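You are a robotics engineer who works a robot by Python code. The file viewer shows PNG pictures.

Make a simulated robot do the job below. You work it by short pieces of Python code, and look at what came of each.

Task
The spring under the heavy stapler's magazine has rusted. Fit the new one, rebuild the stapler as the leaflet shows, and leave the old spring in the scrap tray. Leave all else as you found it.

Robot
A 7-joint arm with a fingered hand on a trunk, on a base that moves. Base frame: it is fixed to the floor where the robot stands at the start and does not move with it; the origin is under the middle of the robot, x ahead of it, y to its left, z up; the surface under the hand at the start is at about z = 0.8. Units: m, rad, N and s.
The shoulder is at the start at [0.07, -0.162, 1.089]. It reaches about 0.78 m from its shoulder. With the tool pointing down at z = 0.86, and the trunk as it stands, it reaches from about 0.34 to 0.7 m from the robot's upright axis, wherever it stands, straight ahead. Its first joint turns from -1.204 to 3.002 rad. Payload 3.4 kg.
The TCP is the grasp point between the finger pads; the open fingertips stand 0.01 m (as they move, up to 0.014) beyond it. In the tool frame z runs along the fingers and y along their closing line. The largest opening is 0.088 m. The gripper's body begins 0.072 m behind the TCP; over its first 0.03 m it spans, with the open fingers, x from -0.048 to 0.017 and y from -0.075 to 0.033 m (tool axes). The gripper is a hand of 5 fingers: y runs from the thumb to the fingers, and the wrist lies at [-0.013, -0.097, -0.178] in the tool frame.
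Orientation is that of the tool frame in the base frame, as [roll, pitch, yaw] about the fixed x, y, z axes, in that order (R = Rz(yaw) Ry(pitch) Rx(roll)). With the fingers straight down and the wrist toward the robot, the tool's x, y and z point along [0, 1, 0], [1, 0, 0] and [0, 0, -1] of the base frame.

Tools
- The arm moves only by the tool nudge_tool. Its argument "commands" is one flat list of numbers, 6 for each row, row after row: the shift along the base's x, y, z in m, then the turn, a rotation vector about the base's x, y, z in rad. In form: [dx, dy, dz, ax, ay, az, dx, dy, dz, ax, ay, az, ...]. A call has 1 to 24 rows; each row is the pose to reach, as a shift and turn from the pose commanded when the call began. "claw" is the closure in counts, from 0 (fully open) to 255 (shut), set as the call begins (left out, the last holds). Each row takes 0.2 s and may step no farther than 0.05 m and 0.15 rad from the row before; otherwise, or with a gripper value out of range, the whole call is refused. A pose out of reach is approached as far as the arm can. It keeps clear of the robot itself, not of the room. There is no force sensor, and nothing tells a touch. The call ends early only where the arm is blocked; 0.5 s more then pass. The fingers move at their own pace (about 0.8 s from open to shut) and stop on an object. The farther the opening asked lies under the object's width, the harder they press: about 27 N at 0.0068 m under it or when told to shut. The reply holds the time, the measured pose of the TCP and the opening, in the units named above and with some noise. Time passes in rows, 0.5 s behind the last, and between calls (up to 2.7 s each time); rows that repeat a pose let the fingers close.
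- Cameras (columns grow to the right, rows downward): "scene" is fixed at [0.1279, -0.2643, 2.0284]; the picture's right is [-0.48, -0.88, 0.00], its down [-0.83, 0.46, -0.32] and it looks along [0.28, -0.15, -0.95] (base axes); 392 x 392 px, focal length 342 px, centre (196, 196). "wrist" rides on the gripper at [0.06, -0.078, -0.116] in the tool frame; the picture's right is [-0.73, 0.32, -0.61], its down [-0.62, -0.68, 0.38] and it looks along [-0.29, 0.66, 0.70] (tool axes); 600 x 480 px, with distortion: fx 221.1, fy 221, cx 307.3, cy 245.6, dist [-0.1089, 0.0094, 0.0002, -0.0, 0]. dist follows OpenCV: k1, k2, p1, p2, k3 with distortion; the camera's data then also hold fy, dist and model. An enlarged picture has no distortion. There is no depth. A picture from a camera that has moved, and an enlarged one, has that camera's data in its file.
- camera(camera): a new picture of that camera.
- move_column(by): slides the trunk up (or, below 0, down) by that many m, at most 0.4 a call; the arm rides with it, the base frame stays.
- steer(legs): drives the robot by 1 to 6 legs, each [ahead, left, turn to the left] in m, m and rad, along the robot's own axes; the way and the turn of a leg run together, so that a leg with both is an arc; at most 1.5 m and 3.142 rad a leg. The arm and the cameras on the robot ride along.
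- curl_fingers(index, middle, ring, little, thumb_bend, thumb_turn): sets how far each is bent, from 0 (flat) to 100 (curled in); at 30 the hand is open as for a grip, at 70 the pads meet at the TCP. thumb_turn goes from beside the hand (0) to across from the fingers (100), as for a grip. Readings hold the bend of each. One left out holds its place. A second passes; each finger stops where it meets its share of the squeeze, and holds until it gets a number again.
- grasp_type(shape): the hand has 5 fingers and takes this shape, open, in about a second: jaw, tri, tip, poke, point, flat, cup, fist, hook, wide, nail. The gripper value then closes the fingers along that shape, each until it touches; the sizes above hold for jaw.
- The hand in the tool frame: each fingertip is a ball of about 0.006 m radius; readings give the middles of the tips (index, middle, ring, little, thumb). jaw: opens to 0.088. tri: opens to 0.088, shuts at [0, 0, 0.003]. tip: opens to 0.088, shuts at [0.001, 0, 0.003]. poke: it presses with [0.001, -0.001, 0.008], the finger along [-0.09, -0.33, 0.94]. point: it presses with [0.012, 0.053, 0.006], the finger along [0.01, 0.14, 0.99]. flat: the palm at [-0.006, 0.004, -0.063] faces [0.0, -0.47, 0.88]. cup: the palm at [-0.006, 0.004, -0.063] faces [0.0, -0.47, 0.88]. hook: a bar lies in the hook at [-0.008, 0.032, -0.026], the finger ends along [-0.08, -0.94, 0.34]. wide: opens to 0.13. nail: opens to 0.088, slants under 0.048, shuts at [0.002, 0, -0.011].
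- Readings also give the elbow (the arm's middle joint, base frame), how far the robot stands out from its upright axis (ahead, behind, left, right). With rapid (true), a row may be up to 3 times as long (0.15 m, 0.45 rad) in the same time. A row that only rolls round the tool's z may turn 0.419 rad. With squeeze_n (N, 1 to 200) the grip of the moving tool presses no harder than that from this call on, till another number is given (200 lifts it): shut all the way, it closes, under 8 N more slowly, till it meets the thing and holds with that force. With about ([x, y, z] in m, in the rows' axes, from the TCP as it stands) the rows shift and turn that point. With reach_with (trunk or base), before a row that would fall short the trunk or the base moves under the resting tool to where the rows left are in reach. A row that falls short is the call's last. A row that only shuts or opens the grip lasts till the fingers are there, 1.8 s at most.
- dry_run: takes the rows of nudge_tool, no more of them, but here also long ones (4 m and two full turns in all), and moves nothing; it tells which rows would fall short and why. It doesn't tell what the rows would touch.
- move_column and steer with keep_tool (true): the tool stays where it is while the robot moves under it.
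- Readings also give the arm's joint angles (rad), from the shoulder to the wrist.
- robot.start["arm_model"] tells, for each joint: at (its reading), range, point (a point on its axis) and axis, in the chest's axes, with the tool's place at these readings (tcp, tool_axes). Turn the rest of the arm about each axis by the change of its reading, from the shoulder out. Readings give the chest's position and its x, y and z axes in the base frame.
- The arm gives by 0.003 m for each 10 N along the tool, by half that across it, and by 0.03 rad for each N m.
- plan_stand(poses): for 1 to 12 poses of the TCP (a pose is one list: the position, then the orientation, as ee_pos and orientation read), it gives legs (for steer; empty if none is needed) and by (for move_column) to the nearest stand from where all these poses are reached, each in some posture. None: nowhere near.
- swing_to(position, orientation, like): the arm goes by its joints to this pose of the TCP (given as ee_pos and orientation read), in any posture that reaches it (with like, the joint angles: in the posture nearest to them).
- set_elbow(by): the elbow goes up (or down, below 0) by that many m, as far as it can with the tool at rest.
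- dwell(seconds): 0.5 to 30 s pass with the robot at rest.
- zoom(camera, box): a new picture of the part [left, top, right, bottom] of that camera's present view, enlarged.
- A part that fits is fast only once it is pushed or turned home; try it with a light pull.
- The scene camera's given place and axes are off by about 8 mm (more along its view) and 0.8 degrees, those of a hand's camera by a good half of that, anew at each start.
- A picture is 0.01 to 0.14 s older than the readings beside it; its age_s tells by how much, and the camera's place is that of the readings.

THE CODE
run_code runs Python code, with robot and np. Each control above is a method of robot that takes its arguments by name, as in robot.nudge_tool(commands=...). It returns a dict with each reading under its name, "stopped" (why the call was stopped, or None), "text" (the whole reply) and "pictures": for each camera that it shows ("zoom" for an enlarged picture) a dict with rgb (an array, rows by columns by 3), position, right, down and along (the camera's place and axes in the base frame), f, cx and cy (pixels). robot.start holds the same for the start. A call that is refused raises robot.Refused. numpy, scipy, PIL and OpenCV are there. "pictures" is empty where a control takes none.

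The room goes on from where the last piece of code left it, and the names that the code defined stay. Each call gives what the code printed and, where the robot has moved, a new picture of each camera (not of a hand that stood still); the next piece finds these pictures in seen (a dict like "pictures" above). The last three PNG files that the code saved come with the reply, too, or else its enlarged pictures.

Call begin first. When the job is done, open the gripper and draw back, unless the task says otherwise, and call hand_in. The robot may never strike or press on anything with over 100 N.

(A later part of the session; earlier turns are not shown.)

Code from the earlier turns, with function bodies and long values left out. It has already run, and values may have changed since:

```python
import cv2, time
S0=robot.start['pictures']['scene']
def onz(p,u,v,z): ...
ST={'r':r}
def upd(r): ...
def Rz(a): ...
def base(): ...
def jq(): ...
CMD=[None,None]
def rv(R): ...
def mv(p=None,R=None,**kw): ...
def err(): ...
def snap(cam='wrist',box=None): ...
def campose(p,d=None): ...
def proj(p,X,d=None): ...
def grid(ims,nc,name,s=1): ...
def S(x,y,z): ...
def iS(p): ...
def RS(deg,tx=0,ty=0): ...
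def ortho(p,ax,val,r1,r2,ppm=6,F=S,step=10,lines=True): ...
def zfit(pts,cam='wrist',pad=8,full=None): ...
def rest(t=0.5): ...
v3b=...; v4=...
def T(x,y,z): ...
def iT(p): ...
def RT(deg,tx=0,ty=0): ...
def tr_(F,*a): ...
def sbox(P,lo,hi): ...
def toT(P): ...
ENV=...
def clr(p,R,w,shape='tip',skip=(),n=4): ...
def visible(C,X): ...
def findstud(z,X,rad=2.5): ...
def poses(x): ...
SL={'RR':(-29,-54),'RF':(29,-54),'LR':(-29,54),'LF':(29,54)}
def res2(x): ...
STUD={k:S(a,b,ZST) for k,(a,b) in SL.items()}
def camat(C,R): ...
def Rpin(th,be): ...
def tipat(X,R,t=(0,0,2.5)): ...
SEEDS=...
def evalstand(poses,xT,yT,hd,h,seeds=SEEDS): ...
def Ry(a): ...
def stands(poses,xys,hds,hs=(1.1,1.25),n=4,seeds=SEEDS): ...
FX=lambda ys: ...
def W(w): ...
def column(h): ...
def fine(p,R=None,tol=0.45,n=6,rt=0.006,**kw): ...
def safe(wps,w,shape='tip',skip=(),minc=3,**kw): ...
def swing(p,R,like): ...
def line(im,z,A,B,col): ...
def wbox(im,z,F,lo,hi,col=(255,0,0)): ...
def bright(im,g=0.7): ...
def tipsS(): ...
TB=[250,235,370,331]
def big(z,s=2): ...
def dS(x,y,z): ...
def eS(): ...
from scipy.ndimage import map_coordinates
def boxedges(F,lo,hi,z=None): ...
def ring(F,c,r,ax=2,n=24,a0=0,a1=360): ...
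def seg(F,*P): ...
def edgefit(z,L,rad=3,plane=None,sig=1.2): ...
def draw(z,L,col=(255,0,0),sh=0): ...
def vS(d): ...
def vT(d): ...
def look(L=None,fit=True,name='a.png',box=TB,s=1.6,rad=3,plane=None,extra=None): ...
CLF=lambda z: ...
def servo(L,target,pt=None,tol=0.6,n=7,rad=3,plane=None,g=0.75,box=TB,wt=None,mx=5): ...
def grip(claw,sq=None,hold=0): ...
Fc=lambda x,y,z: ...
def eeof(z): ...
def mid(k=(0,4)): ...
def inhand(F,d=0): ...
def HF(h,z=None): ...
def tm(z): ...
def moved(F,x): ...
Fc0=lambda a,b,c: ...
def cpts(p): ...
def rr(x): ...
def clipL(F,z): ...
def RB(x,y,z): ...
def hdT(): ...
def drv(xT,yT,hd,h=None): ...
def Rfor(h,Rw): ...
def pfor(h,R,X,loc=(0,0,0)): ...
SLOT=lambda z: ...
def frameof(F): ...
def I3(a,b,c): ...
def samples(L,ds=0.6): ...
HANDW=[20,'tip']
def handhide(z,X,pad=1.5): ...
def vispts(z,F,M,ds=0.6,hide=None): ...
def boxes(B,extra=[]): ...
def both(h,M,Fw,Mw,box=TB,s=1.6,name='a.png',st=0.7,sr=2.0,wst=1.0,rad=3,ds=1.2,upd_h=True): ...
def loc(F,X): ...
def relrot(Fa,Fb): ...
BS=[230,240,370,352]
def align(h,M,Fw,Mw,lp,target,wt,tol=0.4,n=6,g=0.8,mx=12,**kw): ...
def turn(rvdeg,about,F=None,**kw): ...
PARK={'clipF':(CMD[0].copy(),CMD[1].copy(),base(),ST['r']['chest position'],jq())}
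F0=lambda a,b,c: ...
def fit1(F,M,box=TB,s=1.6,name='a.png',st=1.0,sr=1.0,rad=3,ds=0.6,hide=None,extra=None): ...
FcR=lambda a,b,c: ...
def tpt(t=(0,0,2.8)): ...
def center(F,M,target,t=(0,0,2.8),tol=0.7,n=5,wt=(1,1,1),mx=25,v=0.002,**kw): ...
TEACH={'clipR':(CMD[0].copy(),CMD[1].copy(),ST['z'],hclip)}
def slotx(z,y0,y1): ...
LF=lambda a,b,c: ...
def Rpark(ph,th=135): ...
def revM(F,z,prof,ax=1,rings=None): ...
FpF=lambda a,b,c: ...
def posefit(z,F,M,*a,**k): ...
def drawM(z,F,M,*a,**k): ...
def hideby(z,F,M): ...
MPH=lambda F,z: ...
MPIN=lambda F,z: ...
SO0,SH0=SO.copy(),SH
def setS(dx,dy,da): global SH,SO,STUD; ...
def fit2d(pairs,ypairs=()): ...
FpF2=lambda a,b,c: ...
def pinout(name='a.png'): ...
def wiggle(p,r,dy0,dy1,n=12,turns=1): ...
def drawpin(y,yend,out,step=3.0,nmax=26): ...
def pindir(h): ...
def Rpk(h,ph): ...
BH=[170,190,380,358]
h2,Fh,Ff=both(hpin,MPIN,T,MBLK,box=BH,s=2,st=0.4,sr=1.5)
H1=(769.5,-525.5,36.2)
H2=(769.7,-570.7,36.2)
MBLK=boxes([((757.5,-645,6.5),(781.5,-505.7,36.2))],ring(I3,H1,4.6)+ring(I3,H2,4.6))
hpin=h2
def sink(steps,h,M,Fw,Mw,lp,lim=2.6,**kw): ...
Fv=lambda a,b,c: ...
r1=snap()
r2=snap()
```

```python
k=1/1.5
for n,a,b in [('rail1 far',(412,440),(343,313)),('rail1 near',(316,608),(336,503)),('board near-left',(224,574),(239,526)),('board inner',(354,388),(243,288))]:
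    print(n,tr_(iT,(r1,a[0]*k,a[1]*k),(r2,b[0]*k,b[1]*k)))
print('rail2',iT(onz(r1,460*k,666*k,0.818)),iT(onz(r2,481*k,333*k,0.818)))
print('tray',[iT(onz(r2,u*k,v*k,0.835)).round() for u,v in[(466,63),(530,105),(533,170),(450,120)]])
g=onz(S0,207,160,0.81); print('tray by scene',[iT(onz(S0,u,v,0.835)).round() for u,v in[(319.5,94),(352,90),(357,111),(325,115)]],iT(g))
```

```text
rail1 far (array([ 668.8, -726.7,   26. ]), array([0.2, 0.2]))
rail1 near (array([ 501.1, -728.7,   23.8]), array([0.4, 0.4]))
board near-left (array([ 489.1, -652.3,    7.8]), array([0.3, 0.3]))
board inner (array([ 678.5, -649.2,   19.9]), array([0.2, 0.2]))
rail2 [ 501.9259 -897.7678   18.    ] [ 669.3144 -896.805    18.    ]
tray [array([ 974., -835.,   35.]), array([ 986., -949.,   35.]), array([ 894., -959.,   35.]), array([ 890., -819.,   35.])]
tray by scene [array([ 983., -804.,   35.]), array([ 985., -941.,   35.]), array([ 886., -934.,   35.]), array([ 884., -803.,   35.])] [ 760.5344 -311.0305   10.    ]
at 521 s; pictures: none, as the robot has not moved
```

```python
R90=RS(90); t=time.time()
print(clr(tipat(S(-7,0,99.5),R90),R90,32,'tri',n=6))
stands([(tipat(S(-7,0,99),R90),R90),(tipat(S(-7,0,220),R90),R90),(tipat(S(45,0,50),R90),R90),(tipat(S(45,0,150),R90),R90)],[(0.165,y) for y in(-0.2,-0.1,0.0,0.1,0.2)],[0,20,40],hs=(1.2,1.3),n=5,seeds=SEEDS[:1]+SEEDS[3:5])
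R=RT(0)
stands([(tipat(T(640,-735,32),R),R),(tipat(T(640,-735,150),R),R),(tipat(T(540,-810,30),R),R)],[(0.165,y) for y in(-0.7,-0.55,-0.4)],[-20,0,20],hs=(1.2,1.3),n=4,seeds=SEEDS[:1]+SEEDS[3:5])
print(time.time()-t)
```

```text
[(3.1, 'middle', 'plateL'), (5.0, 'index', 'lever'), (5.0, 'middle', 'lever'), (5.0, 'thumb', 'lever'), (5.9, 'thumb', 'plateR'), (6.5, 'index', 'plateL')]
    (0.55, 0.165, 0.0, 20, 1.3, [1.03, 0.75, -1.6, 1.72, 0.94, -0.61, 0.26])
    (0.53, 0.165, -0.1, 20, 1.2, [1.47, 0.5, -1.85, 1.71, 1.09, -0.67, 0.56])
    (0.51, 0.165, -0.1, 40, 1.3, [0.99, 0.91, -1.56, 1.76, 0.73, -0.63, 0.63])
    (0.49, 0.165, 0.2, 0, 1.3, [0.99, 0.8, -1.49, 1.6, 1.53, -0.68, -0.63])
    (0.49, 0.165, 0.1, 0, 1.3, [1.03, 0.57, -1.56, 1.58, 1.28, -0.68, -0.28])
    (0.67, 0.165, -0.4, 0, 1.3, [0.9, 1.08, -1.69, 1.47, 0.38, -0.4, 1.27])
    (0.55, 0.165, -0.4, 0, 1.2, [1.09, 1.27, -1.65, 1.77, 0.68, -0.6, 1.0])
    (0.54, 0.165, -0.4, -20, 1.3, [1.08, 0.63, -1.81, 1.24, 0.71, -0.42, 0.89])
    (0.51, 0.165, -0.4, -20, 1.2, [1.23, 0.78, -1.71, 1.56, 0.84, -0.66, 0.8])
4.527558088302612
at 521 s; pictures: none, as the robot has not moved
```

```python
safe([(T(680,-600,240),RT(30,0,0)),(RB(0.42,-0.33,1.06),RT(60,0,0))],27)
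upd(robot.grasp_type(shape='tri')); drv(0.165,0.0,15,1.28); mv(claw=W(34)); HANDW[:]=[34,'tri']
R=RS(60,0,15); safe([(camat(S(-10,-5,340),R),R)],34,'tri'); rest()
def relocate(keys=('RR','RF','LR','LF'),rad=6,n=1):
    prs=[]
    f=snap(); z=zfit([STUD[k] for k in keys],full=f,pad=16); im=bright(z['rgb'])
    for k in keys:
        b=findstud(z,STUD[k],rad)
        if b is not None: prs.append((SL[k],iS(onz(z,*b,STUD[k][2])))); cv2.circle(im,tuple(int(a) for a in b),8,(255,0,0),1)
    grid([im],1,'c.png'); print(len(prs)); return fit2d(prs) if len(prs)>1 else None
xx=relocate()
```

```text
base [ 0.1492 -0.0602 -0.111 ] T [ 0.1609 -0.0009]
4
fit2d [ 0.24 -1.25  0.24] [ 0.   0.2 -0.1  0.3  0.2 -0.2 -0.1 -0.3]
at 534 s; pictures: scene, wrist, c.png
```

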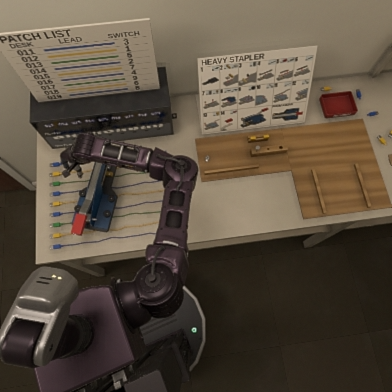

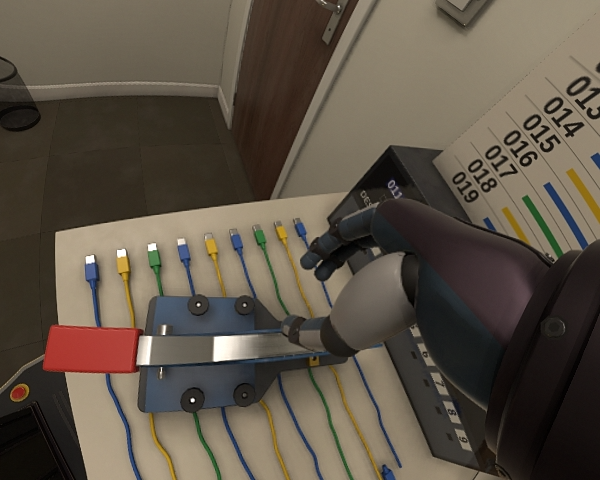

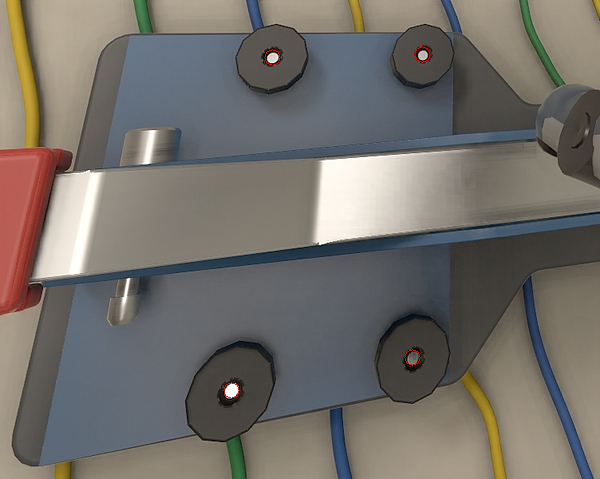

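```python
setS(0.1,-0.8,0.42); R90=RS(90)
S_0=lambda x,y,z:SO0+Rz(SH0)@np.array([x,y,z])/1000.
grid([ortho(v4,'y',-11,(-145,55),(55,140),8,step=5,F=S_0),ortho(v3b,'y',-15,(-100,200),(10,120),5.3,step=10,F=S_0)],1,'a.png')
safe([(tipat(S(-7,0,170),R90),R90),(tipat(S(-7,0,125),R90),R90)],34,'tri'); rest(); print(tipsS()); z=snap('wrist',[200,200,380,344]); ST['z']=z; grid([bright(z['rgb'])],1,'b.png',1.7)
```

```text
stapler now off its first place by [0.4 1.3 0. ] 1.98
[[-15.9  21.9 122.5]
 [ -1.4  21.4 123.3]
 [ 12.8  -7.9 172.8]
 [ 21.8  -8.5 177.9]
 [ -8.8 -25.2 125.2]]
at 537 s; pictures: scene, wrist, a.png, b.png
```

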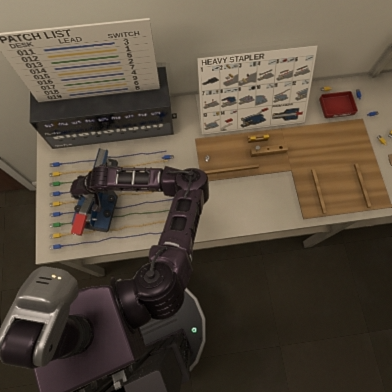

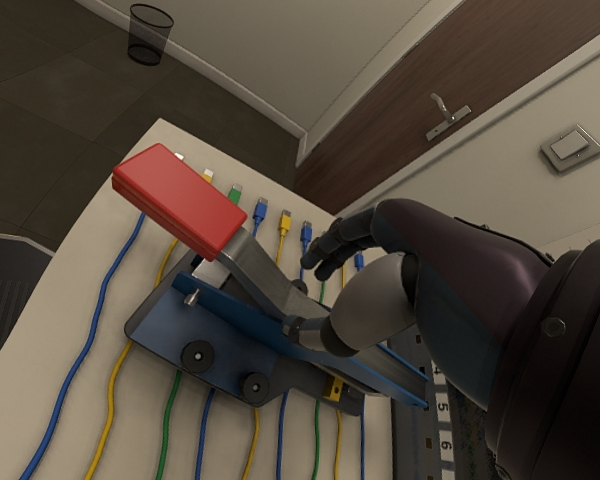

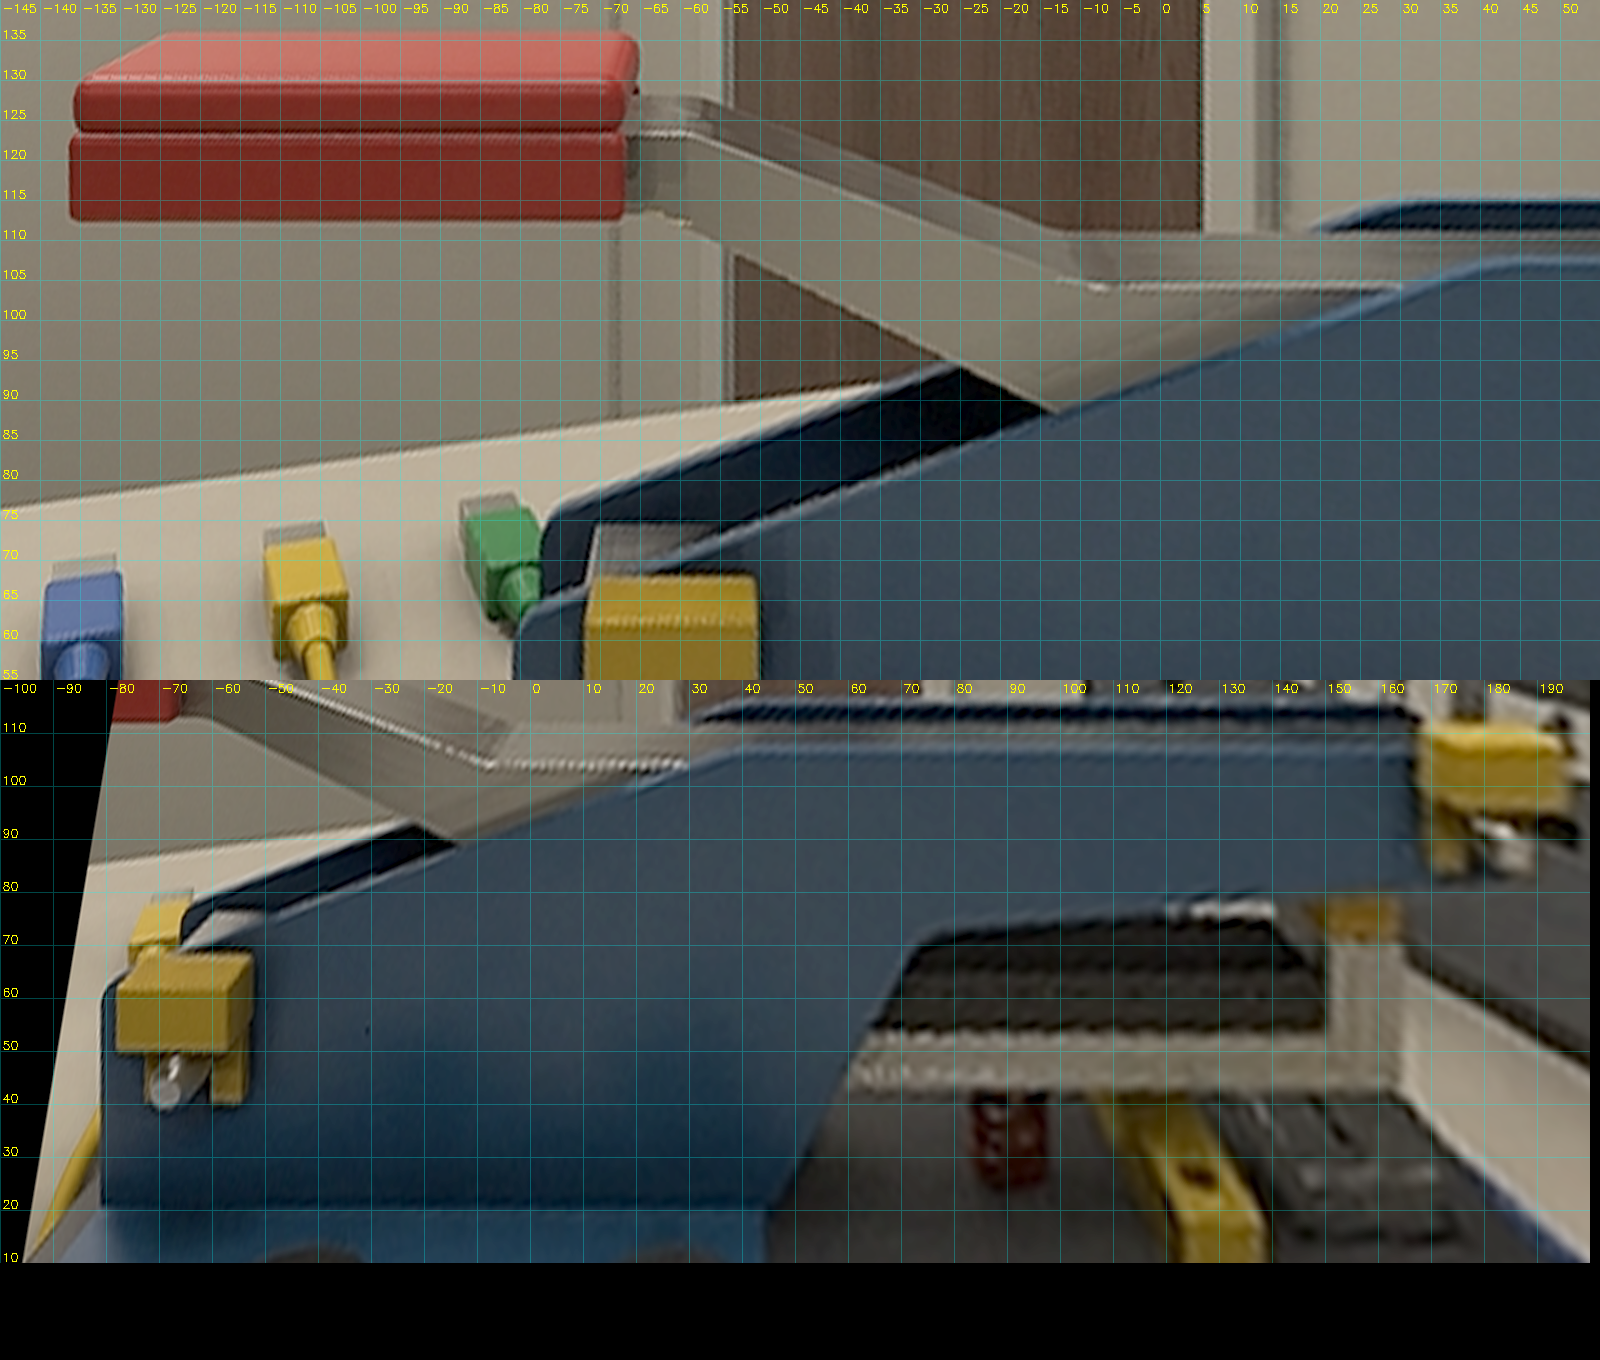

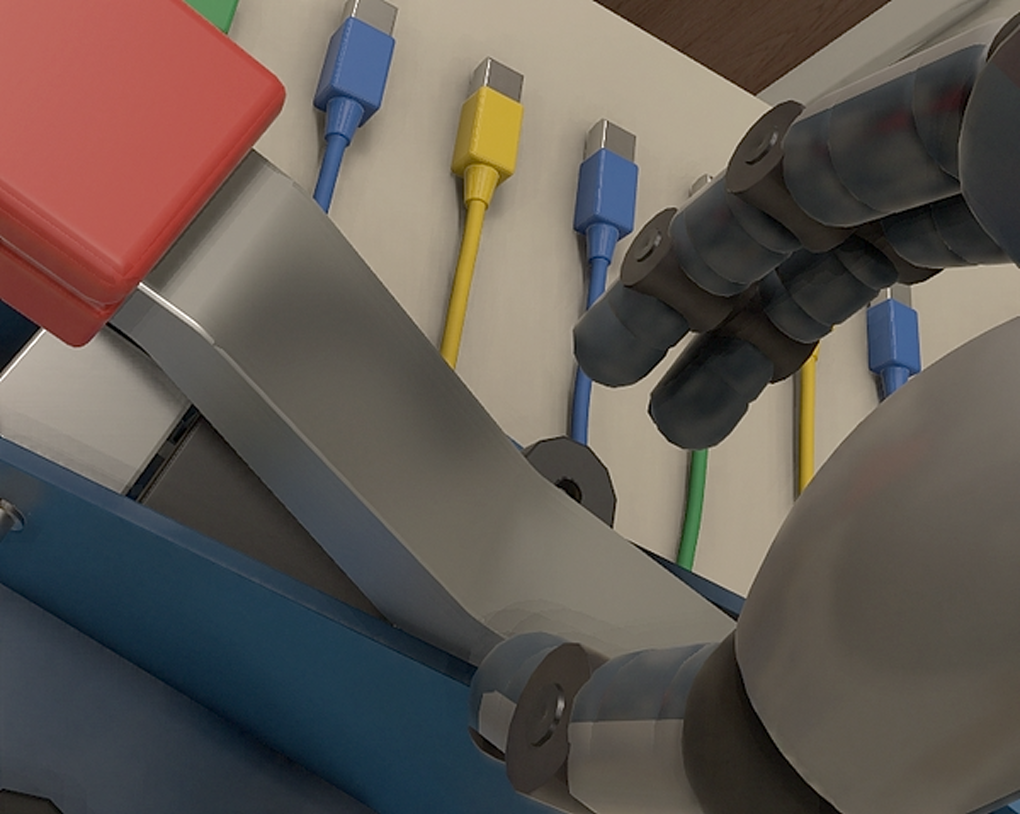

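```python
LEVER=[(186.5,86),(186.5,104),(-8,104),(-58.5,123.3),(-135,123.3),(-135,112.5),(-60,112.5),(-8,86)]
PLATE=[(-80,16),(44,16),(72,70),(75,72),(184,82.3),(188,84.5),(190,88),(190,101),(188,105),(184,107),(40,107),(-77,65.5),(-80,62)]
def prism(poly,y0,y1,cross=True):
    L=[]
    for y in (y0,y1): L+=seg(I3,*[(a,y,b) for a,b in poly+[poly[0]]])
    if cross: L+=[(I3(a,y0,b),I3(a,y1,b)) for a,b in poly]
    return L
def fastpoly(poly):
    g=np.zeros((700,1800),np.uint8); cv2.fillPoly(g,[((np.array(poly)+[200,20])*4*16).astype(np.int32)],1,shift=4)
    D=(cv2.distanceTransform(1-g,cv2.DIST_L2,5)-cv2.distanceTransform(g,cv2.DIST_L2,5))/4; D=D-np.sign(D)*0.12+0.12
    return lambda P:map_coordinates(D,[(P[:,2]+20)*4,(P[:,0]+200)*4],order=1,mode='nearest')
def extr(f,y0,y1):
    def s(P):
        q=np.c_[f(P),np.abs(P[:,1]-(y0+y1)/2)-abs(y1-y0)/2]; return np.linalg.norm(np.maximum(q,0),axis=1)+np.minimum(q.max(1),0)
    return s
fL=fastpoly(LEVER);fP=fastpoly(PLATE)
sLev=lambda P:np.minimum(extr(fL,-11,11)(P),sbox(P,(-135,-17,112.5),(-66.5,17,129.5)))
sPR=lambda P:np.minimum(extr(fP,-15,-12)(P),sbox(P,(-80,-65,16),(44,-12,20))); sPL=lambda P:np.minimum(extr(fP,12,15)(P),sbox(P,(-80,12,16),(44,65,20)))
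ENV['lever']=sLev;ENV['plateR']=sPR;ENV['plateL']=sPL
MLEV=dict(L=prism(LEVER,-11,11)+boxedges(I3,(-135,-17,112.5),(-66.5,17,129.5)),sdf=sLev,far=60,dd=1.2)
MPR=dict(L=prism(PLATE,-15,-12,False)+boxedges(I3,(-80,-65,16),(44,-15,20)),sdf=sPR,far=100,dd=1.2)
MPL=dict(L=prism(PLATE,12,15,False)+boxedges(I3,(-80,15,16),(44,65,20)),sdf=sPL,far=100,dd=1.2)
def hid(*fs,F=None):
    def h(X):
        Fq=F or S; o,E=frameof(Fq); Ei=np.linalg.inv(E); P=(X-o)@Ei; C=(campose(ST['z'])[0]-o)@Ei; D=C-P;D/=np.linalg.norm(D,axis=1)[:,None]; r=np.zeros(len(P),bool)
        for t in np.r_[np.arange(1.5,30,1.2),np.arange(30,140,2)]:
            for f in fs: r|=f(P+D*t)<0
        return r
    return h
def shifted(M,c):
    c=np.array(c,float); M0=dict(M); M0['L']=[(a-c,b-c) for a,b in M['L']]
    if M.get('sdf'): M0['sdf']=lambda P:M['sdf'](P+c)
    return M0
def Sat(c): return lambda a,b,d:S(a+c[0],b+c[1],d+c[2])
CL=(-8,0,99.5); MLV=shifted(MLEV,CL); BL=[130,150,380,350]
Fh=center(Sat(CL),MLV,(0,0,10),n=2,box=BL,sr=0.3,st=0.7,ds=1,hide=hid(sPR,sPL),mx=30,s=2,name=None)
Fh=center(Sat(CL),MLV,(0,0,0),box=BL,sr=0.3,st=0.7,ds=1,hide=hid(sPR,sPL),s=2,wt=(0.5,1,1)); print(tipsS())
```

```text
c 0 [ 0.7 -3.1 26. ] [-0.1  0.5 -0.9 -1.5 -0.7  0.1]
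  c 1 [-0.5 -0.1 11.3] [ 0.2  1.4 -0.1 -1.  -0.7 -0.3]
  c 0 [-0.5 -0.  11.2] [ 0.2  1.3 -0.  -1.  -0.8 -0.3]
  c 1 [ 0.3  1.4 -1. ] [-1.3 -0.3 -0.3 -0.8 -1.  -0.7]
  c 2 [-0.2 -0.1  0.2] [ 0.4 -0.1  0.4 -0.7 -0.7 -0.5]
[[-15.5  23.5  97.5]
 [ -1.   23.   98.3]
 [ 13.1  -6.3 147.8]
 [ 22.1  -6.9 152.9]
 [ -8.4 -23.6 100.2]]
at 541 s; pictures: scene, wrist, a.png
```

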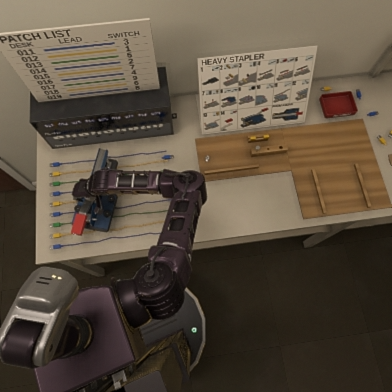

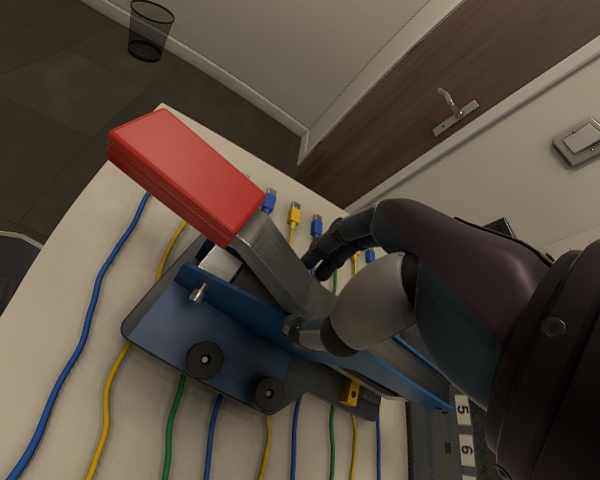

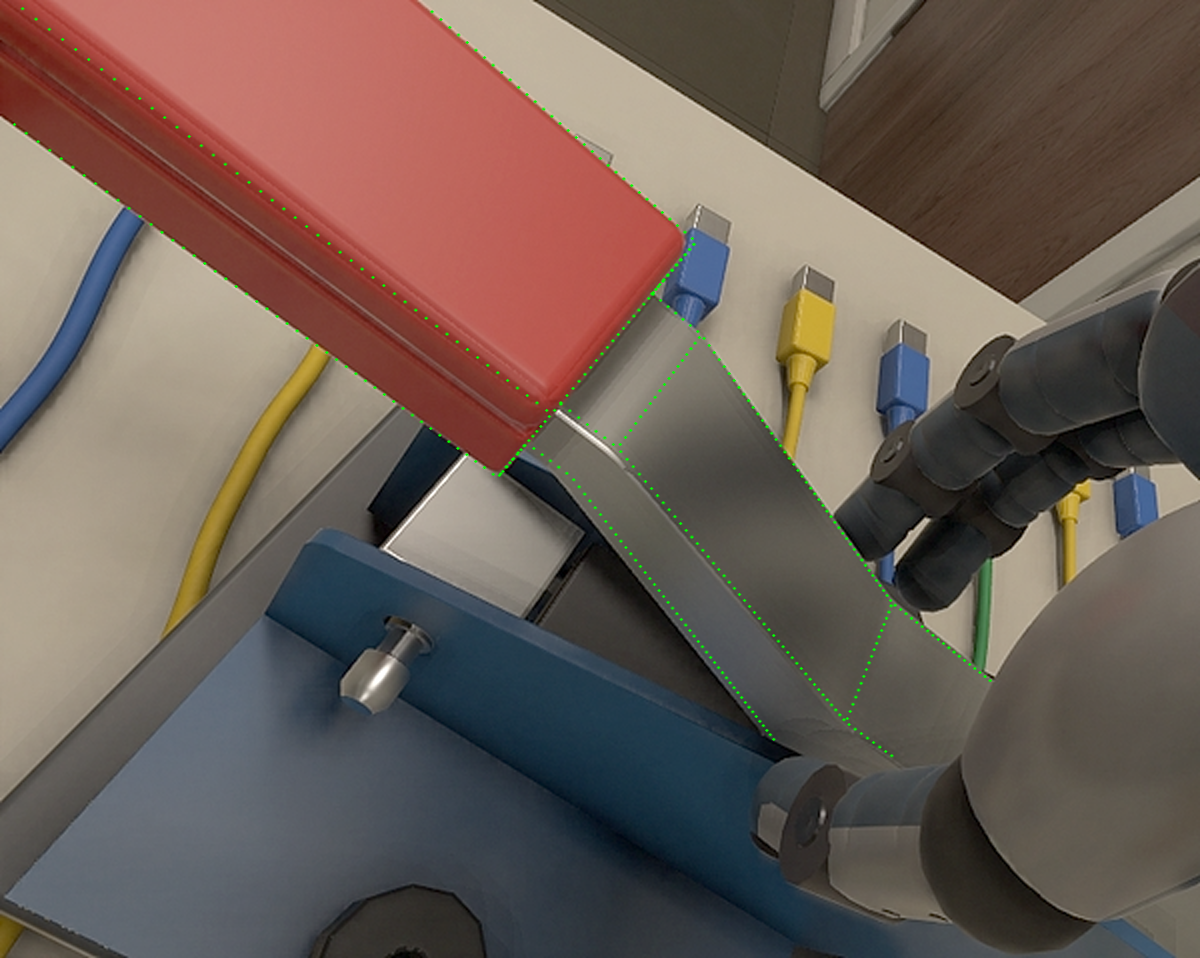

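```python
grip(255,sq=200,hold=2); HANDW[0]=20; print(tipsS())
Fh=fit1(Sat(CL),MLV,box=BL,sr=0.3,st=0.7,ds=1,hide=hid(sPR,sPL),name=None); hlev=inhand(Fh); print(ST['fit']); TEACH['lever']=(CMD[0].copy(),CMD[1].copy(),ST['z'],hlev,base(),ST['r']['chest position'],jq())
BN=[370,330,470,410]; BN=[340,310,470,414]
ims=[bright(snap('wrist',BN)['rgb'])]; p0=CMD[0].copy()
for dz in (3,7):
    mv(p0+[0,0,dz/1000],v=0.001); Fh=fit1(HF(hlev,snap()),MLV,box=BL,sr=2,st=0.7,ds=1,hide=hid(sPR,sPL),name='b.png',rad=4); print(dz,ST['fit'],vS(err()[0]),ST['r']['grip_width'],iS(Fh(184,0,-4.5)).round(1)); ims.append(bright(snap('wrist',BN)['rgb']))
grid(ims,3,'a.png')
```

```text
grip 0.0155 [63.0, 63.0, 99.0, 100.0, 60.0, 100.0] [[0.0075, 0.0129, 0.0029], [-0.0052, 0.0146, 0.0029], [0.0002, -0.016, 0.0017]]
[[-15.9  12.3  98.9]
 [ -3.2  14.   98.9]
 [ 13.8  -5.9 153.2]
 [ 22.   -7.4 158.2]
 [ -8.7 -16.6 100.1]]
[ 0.9 -0.2 -0.5 -0.8 -0.6 -0.2]
3 [ 0.7  0.   0.2 -0.9  0.6  0. ] [-1.5 -1.1 -0.1] 0.0149 [176.2  -1.2  97.7]
7 [ 4.  -0.8  1.2  1.1  1.2  0.3] [-1.  -0.5  1.6] 0.0161 [180.8   0.4 102.2]
at 545 s; pictures: scene, wrist, b.png, a.png
```

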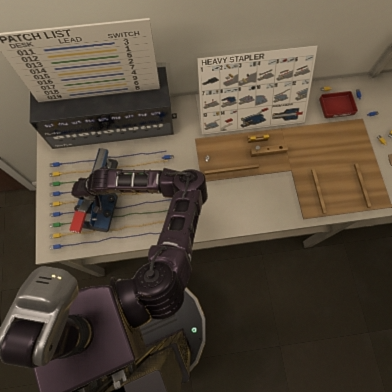

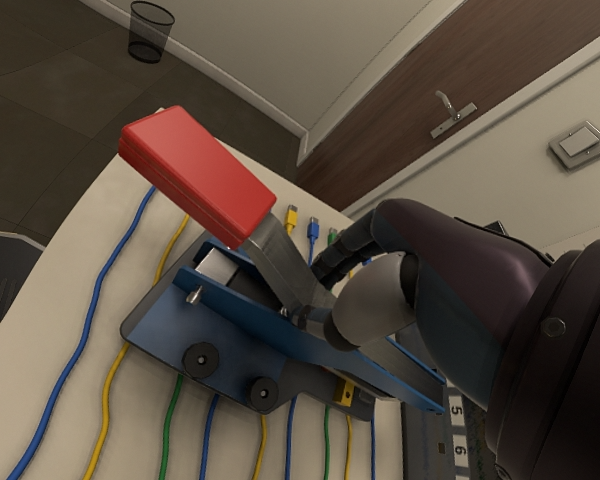

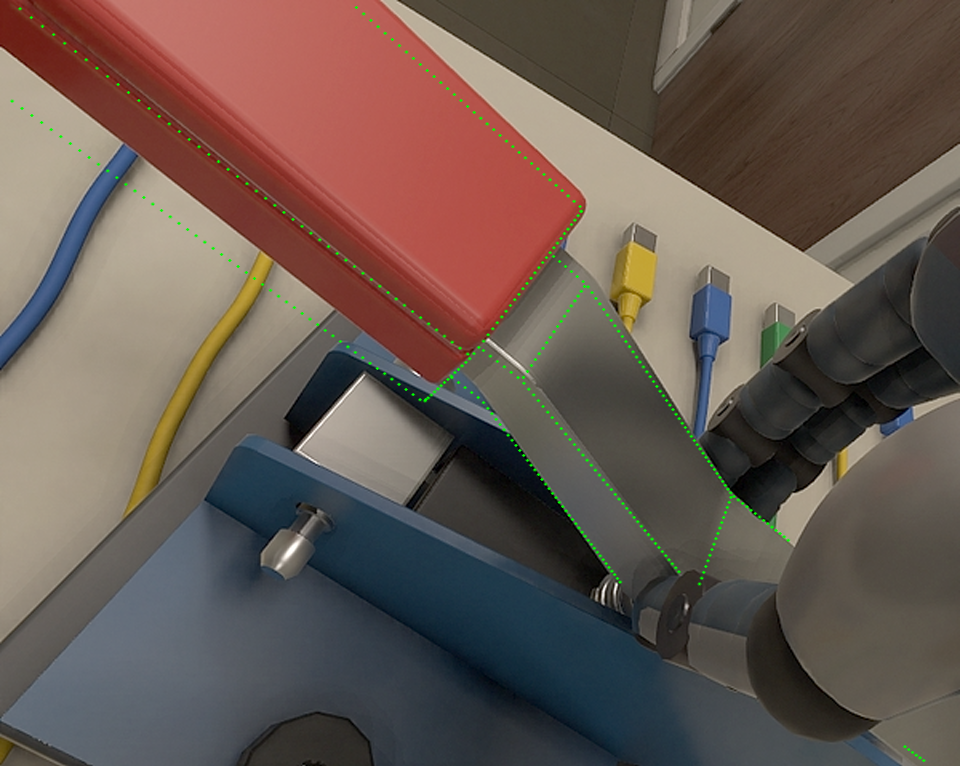

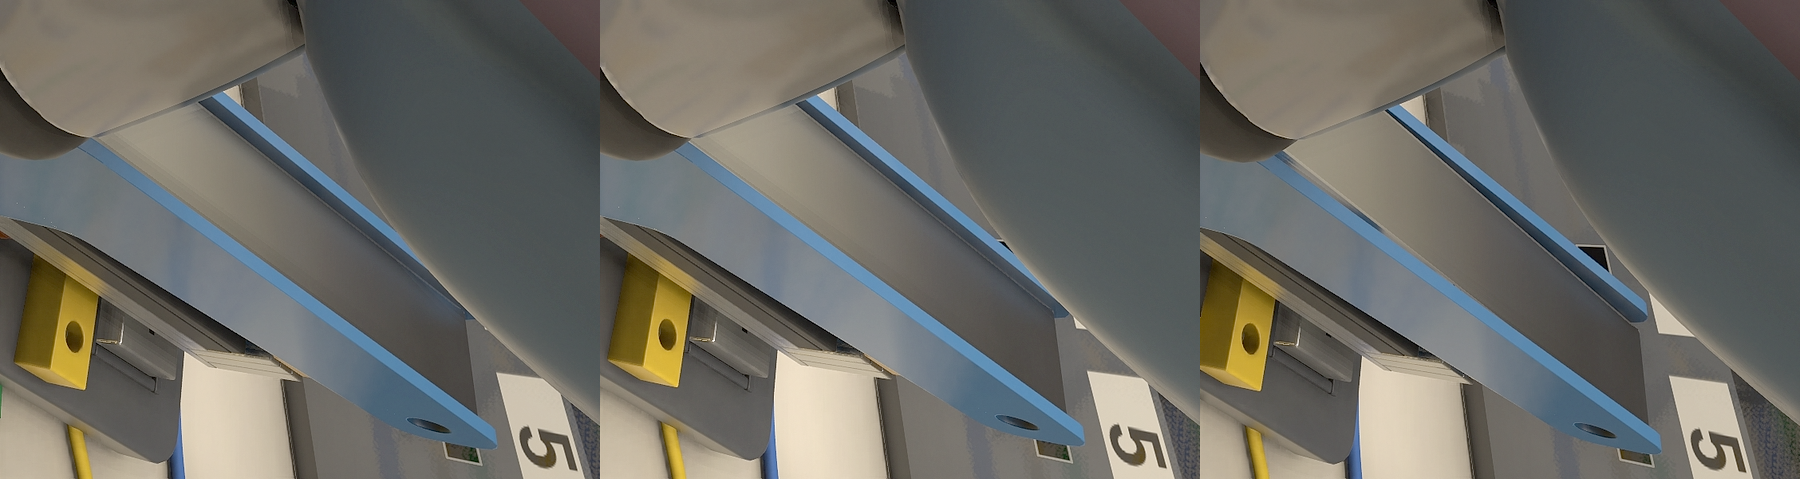

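```python
print(ST['r']['fingertips'],ST['r']['bend'])
def fitbig(z,F,M,cands,**kw):
    "try several starts, keep the best edge score"
    g=cv2.GaussianBlur(np.sqrt(z['rgb'].astype(np.float32)),(0,0),1.0); gx=cv2.Sobel(g,cv2.CV_32F,1,0);gy=cv2.Sobel(g,cv2.CV_32F,0,1); best=None
    for c in cands:
        Fh,xh=posefit(z,moved(F,c),M,**kw); Mm=M(Fh,z) if callable(M) else M; P,Tn=vispts(z,Fh,Mm,1.0,kw.get('hide')); o,E=frameof(Fh); uv=proj(z,o+P@E); t=proj(z,o+(P+Tn*.1)@E)-uv;t/=np.linalg.norm(t,axis=1)[:,None];q=uv.astype(np.float32)
        v=np.sqrt(np.linalg.norm(cv2.remap(gx,q[:,:1],q[:,1:],1)[:,0]*-t[:,1:]+cv2.remap(gy,q[:,:1],q[:,1:],1)[:,0]*t[:,:1],axis=1)).mean()
        if best is None or v>best[0]: best=(v,Fh)
    return best[1]
def relp(F0,F1): return loc(F0,F1(0,0,0)).round(1),np.degrees(rv((frameof(F0)[1]*1000)@(frameof(F1)[1]*1000).T)).round(1)
BL2=[90,90,390,330]
z=snap('wrist',BL2);ST['z']=z; F0=HF(hlev,z); Fh=fitbig(z,F0,MLV,[[0,0,dz,rx,ry,0] for dz in(0,3) for rx in(0,4,-4) for ry in (2,4,6)],st=1.5,sr=2,rad=2,ds=1.5,hide=hid(sPR,sPL)); print(relp(F0,Fh),'in stapler',relp(Sat(CL),Fh),iS(Fh(184.5,0,-4.5)))
zb=big(z,2); drawM(zb,Fh,MLV,hide=hid(sPR,sPL)); grid([zb['rgb']],1,'a.png'); grid([bright(snap('wrist',TB)['rgb'])],1,'b.png',1.5)
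```

```text
[[0.0011, 0.0142, 0.0029], [-0.0108, 0.0135, 0.0034], [-0.0207, -0.0038, -0.0548], [-0.0317, -0.0048, -0.0588], [-0.0039, -0.0158, 0.0019]] [63.0, 63.0, 100.0, 100.0, 60.0, 100.0]
(array([ 0.7, -2.5,  4.1]), array([-0.8,  0.5, -2.2])) in stapler (array([ 1.5, -1.9, 11.4]), array([-1.5, -0.4, -2.4])) [177.8987  -9.6486 107.8011]
at 545 s; pictures: a.png, b.png
```

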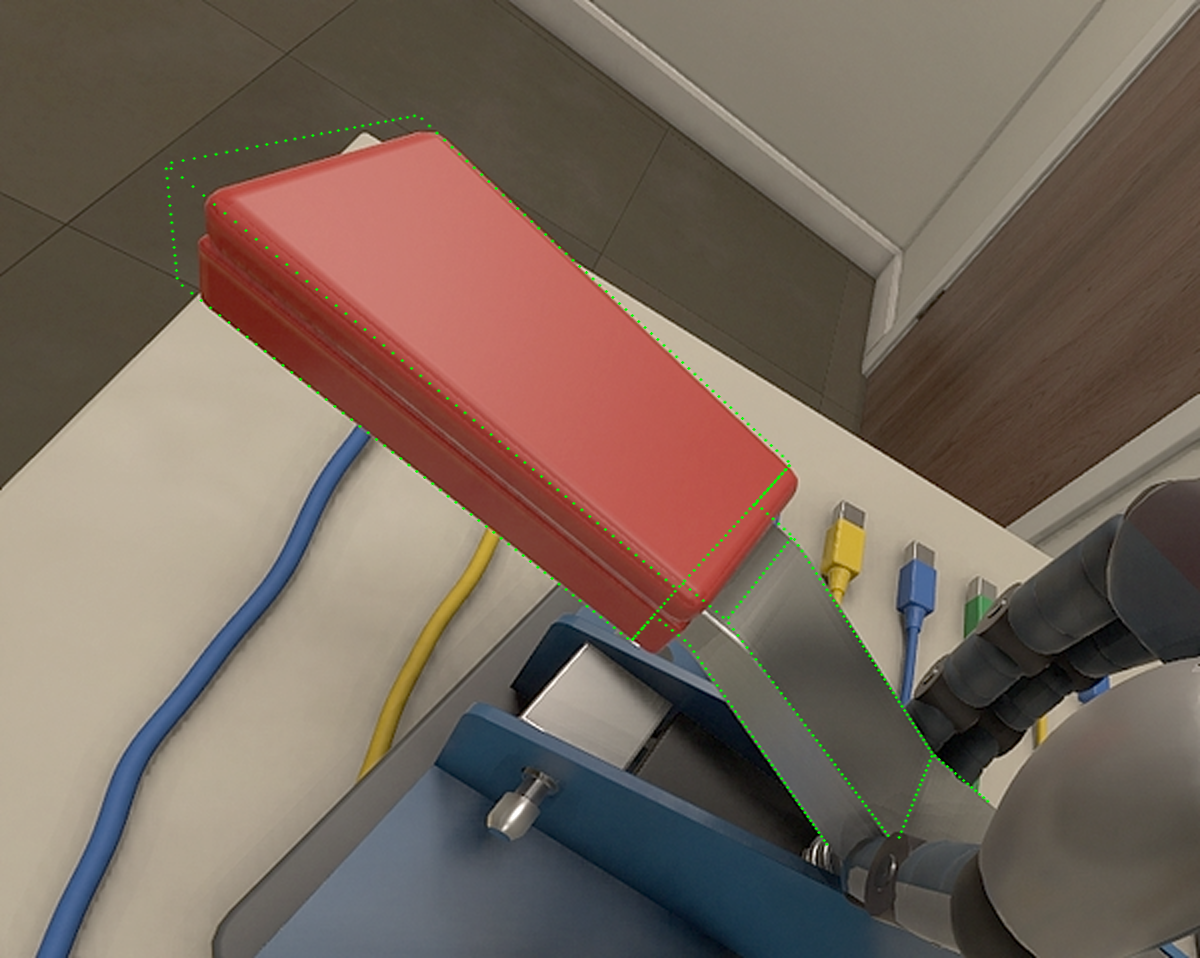

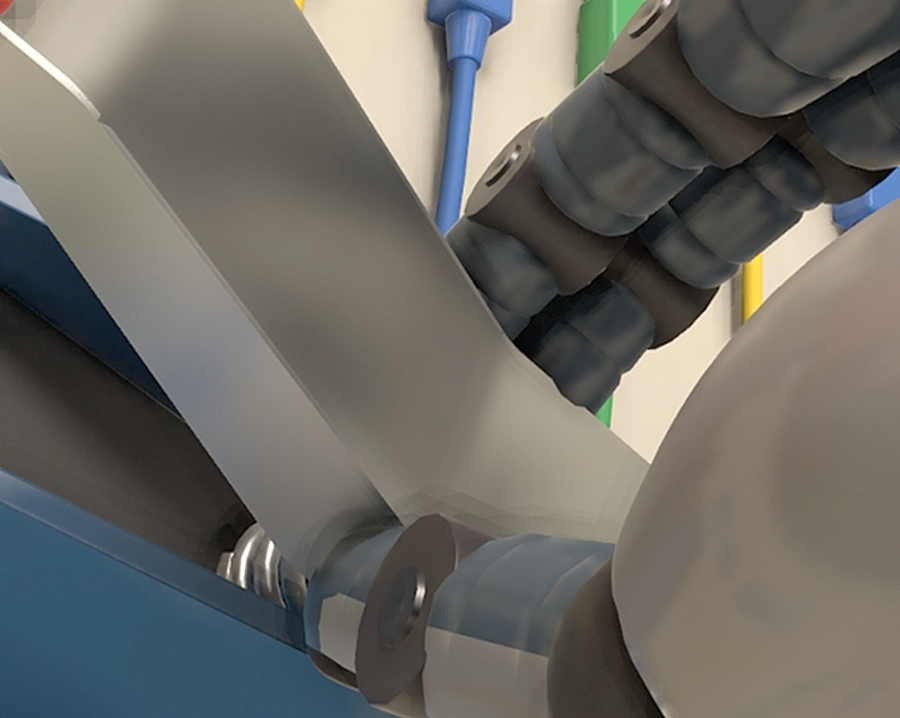

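```python
Fh=fitbig(z,F0,MLV,[[dx,0,dz,0,ry,0] for dx in (4,6) for dz in(0,2.5) for ry in (1.5,3,4.5)],st=1.5,sr=1.5,rad=1.5,ds=1.5,hide=hid(sPR,sPL)); print(relp(F0,Fh),'in stapler',relp(Sat(CL),Fh),iS(Fh(184.5,0,-4.5)))
zb=big(z,2); drawM(zb,Fh,MLV,hide=hid(sPR,sPL)); 
zn=big(snap('wrist',BN),1.6); drawM(zn,Fh,MLV,hide=hid(sPR,sPL)); drawM(zn,S,MPR,(255,0,0)); grid([zb['rgb']],1,'a.png'); grid([zn['rgb']],1,'b.png')
```

```text
(array([ 3.6, -0.4,  0.7]), array([ 1.7,  2.4, -1.2])) in stapler (array([4.5, 0.2, 8. ]), array([ 1.1,  1.6, -1.3])) [180.7291  -3.9394  97.9123]
at 545 s; pictures: a.png, b.png
```

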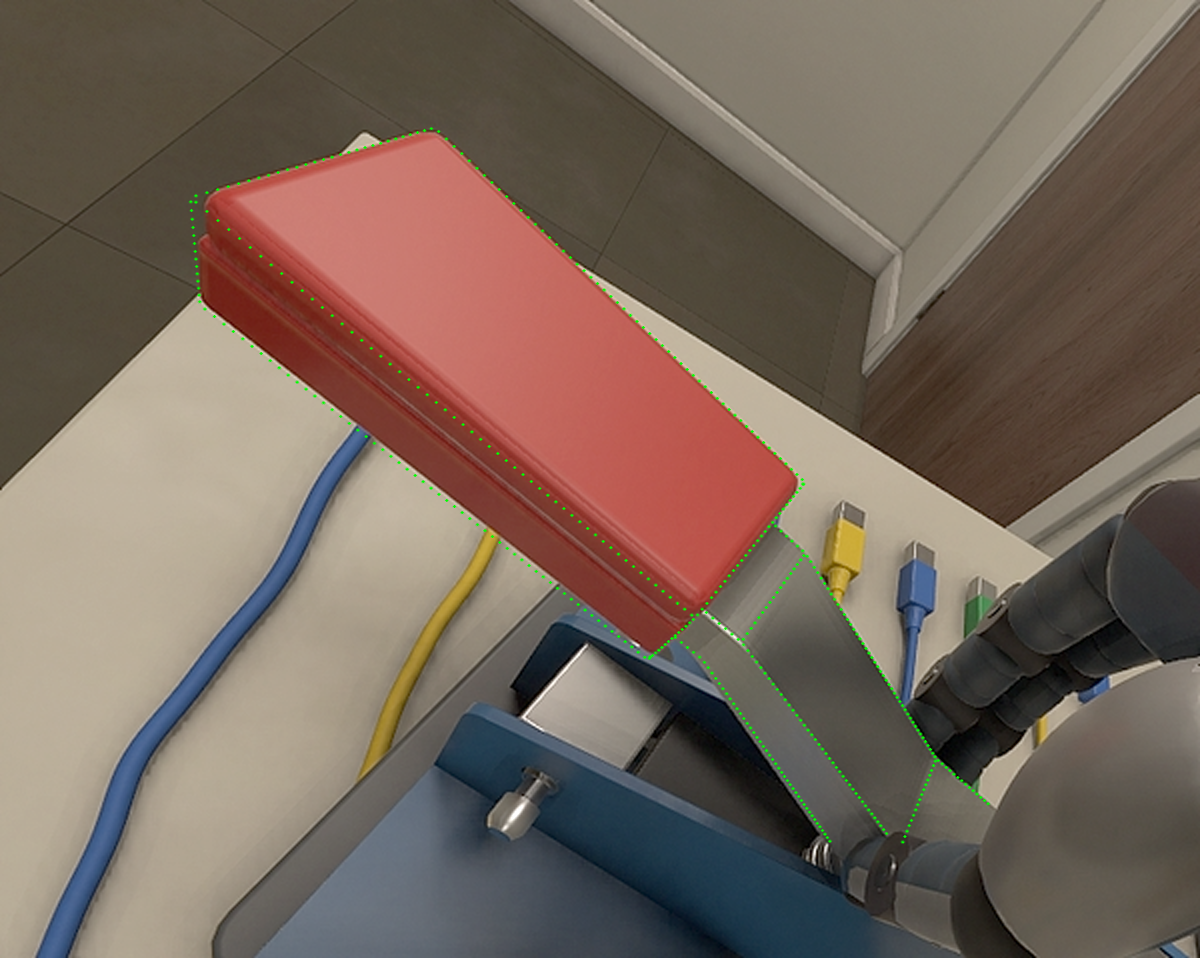

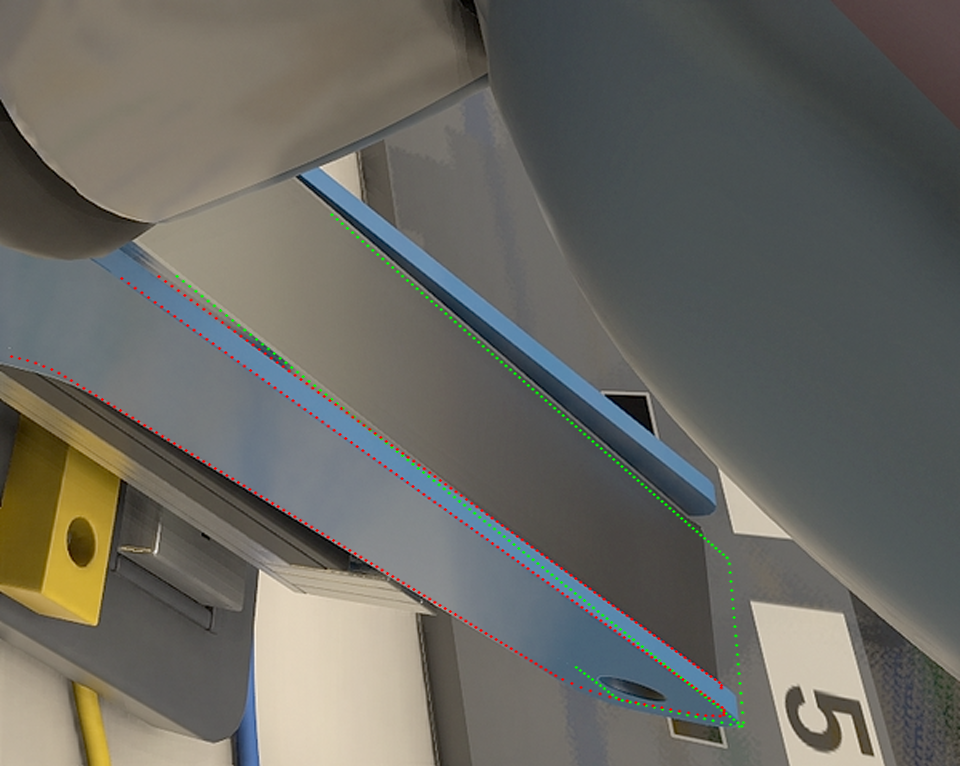

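```python
hlev0=hlev; hlev=inhand(Fh)
def levstate(name='a.png'):
    global hlev
    z=snap('wrist',[90,90,500,418]);ST['z']=z; F0=HF(hlev,z); Fh=fitbig(z,F0,MLV,[[0,0,0,0,ry,0] for ry in (0,1.5,3,-1.5)],st=1,sr=1.5,rad=2,ds=1.5,hide=hid(sPR,sPL)); hlev=inhand(Fh)
    print('  in hand',relp(HF(hlev0,z),Fh),'in stapler',relp(Sat(CL),Fh),'hole',iS(Fh(184.5,0,-4.5)).round(1),[ST['r']['fingertips'][i] for i in (0,1,4)],vS(err()[0]))
    zb=big(z,2); drawM(zb,Fh,MLV,hide=hid(sPR,sPL)); grid([zb['rgb']],1,name); return Fh
turn((0,-2,0),CMD[0],S,v=0.001,w=0.01); levstate('b.png')
turn((0,-2,0),CMD[0],S,v=0.001,w=0.01); levstate('a.png')
```

```text
in hand (array([ 3.6, -0.5,  1.2]), array([ 0.2,  4. , -0.9])) in stapler (array([4.8, 0.2, 7.1]), array([-0.3,  1.2, -1.2])) hole [181.1  -3.6  98.1] [[0.0011, 0.0142, 0.0029], [-0.0108, 0.0135, 0.0034], [-0.0039, -0.0158, 0.0019]] [-0.9 -0.9  1.7]
  in hand (array([ 1.5, -1.4,  0.5]), array([-0.9,  4.2, -0.8])) in stapler (array([ 2.5, -0.3,  5.7]), array([-1.5, -0.6, -1. ])) hole [179.   -3.6 102.6] [[0.0099, 0.0125, 0.0029], [-0.0114, 0.0132, 0.0034], [0.0005, -0.016, 0.002]] [-2.1 -1.5 -0. ]
at 547 s; pictures: scene, wrist, b.png, a.png
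```

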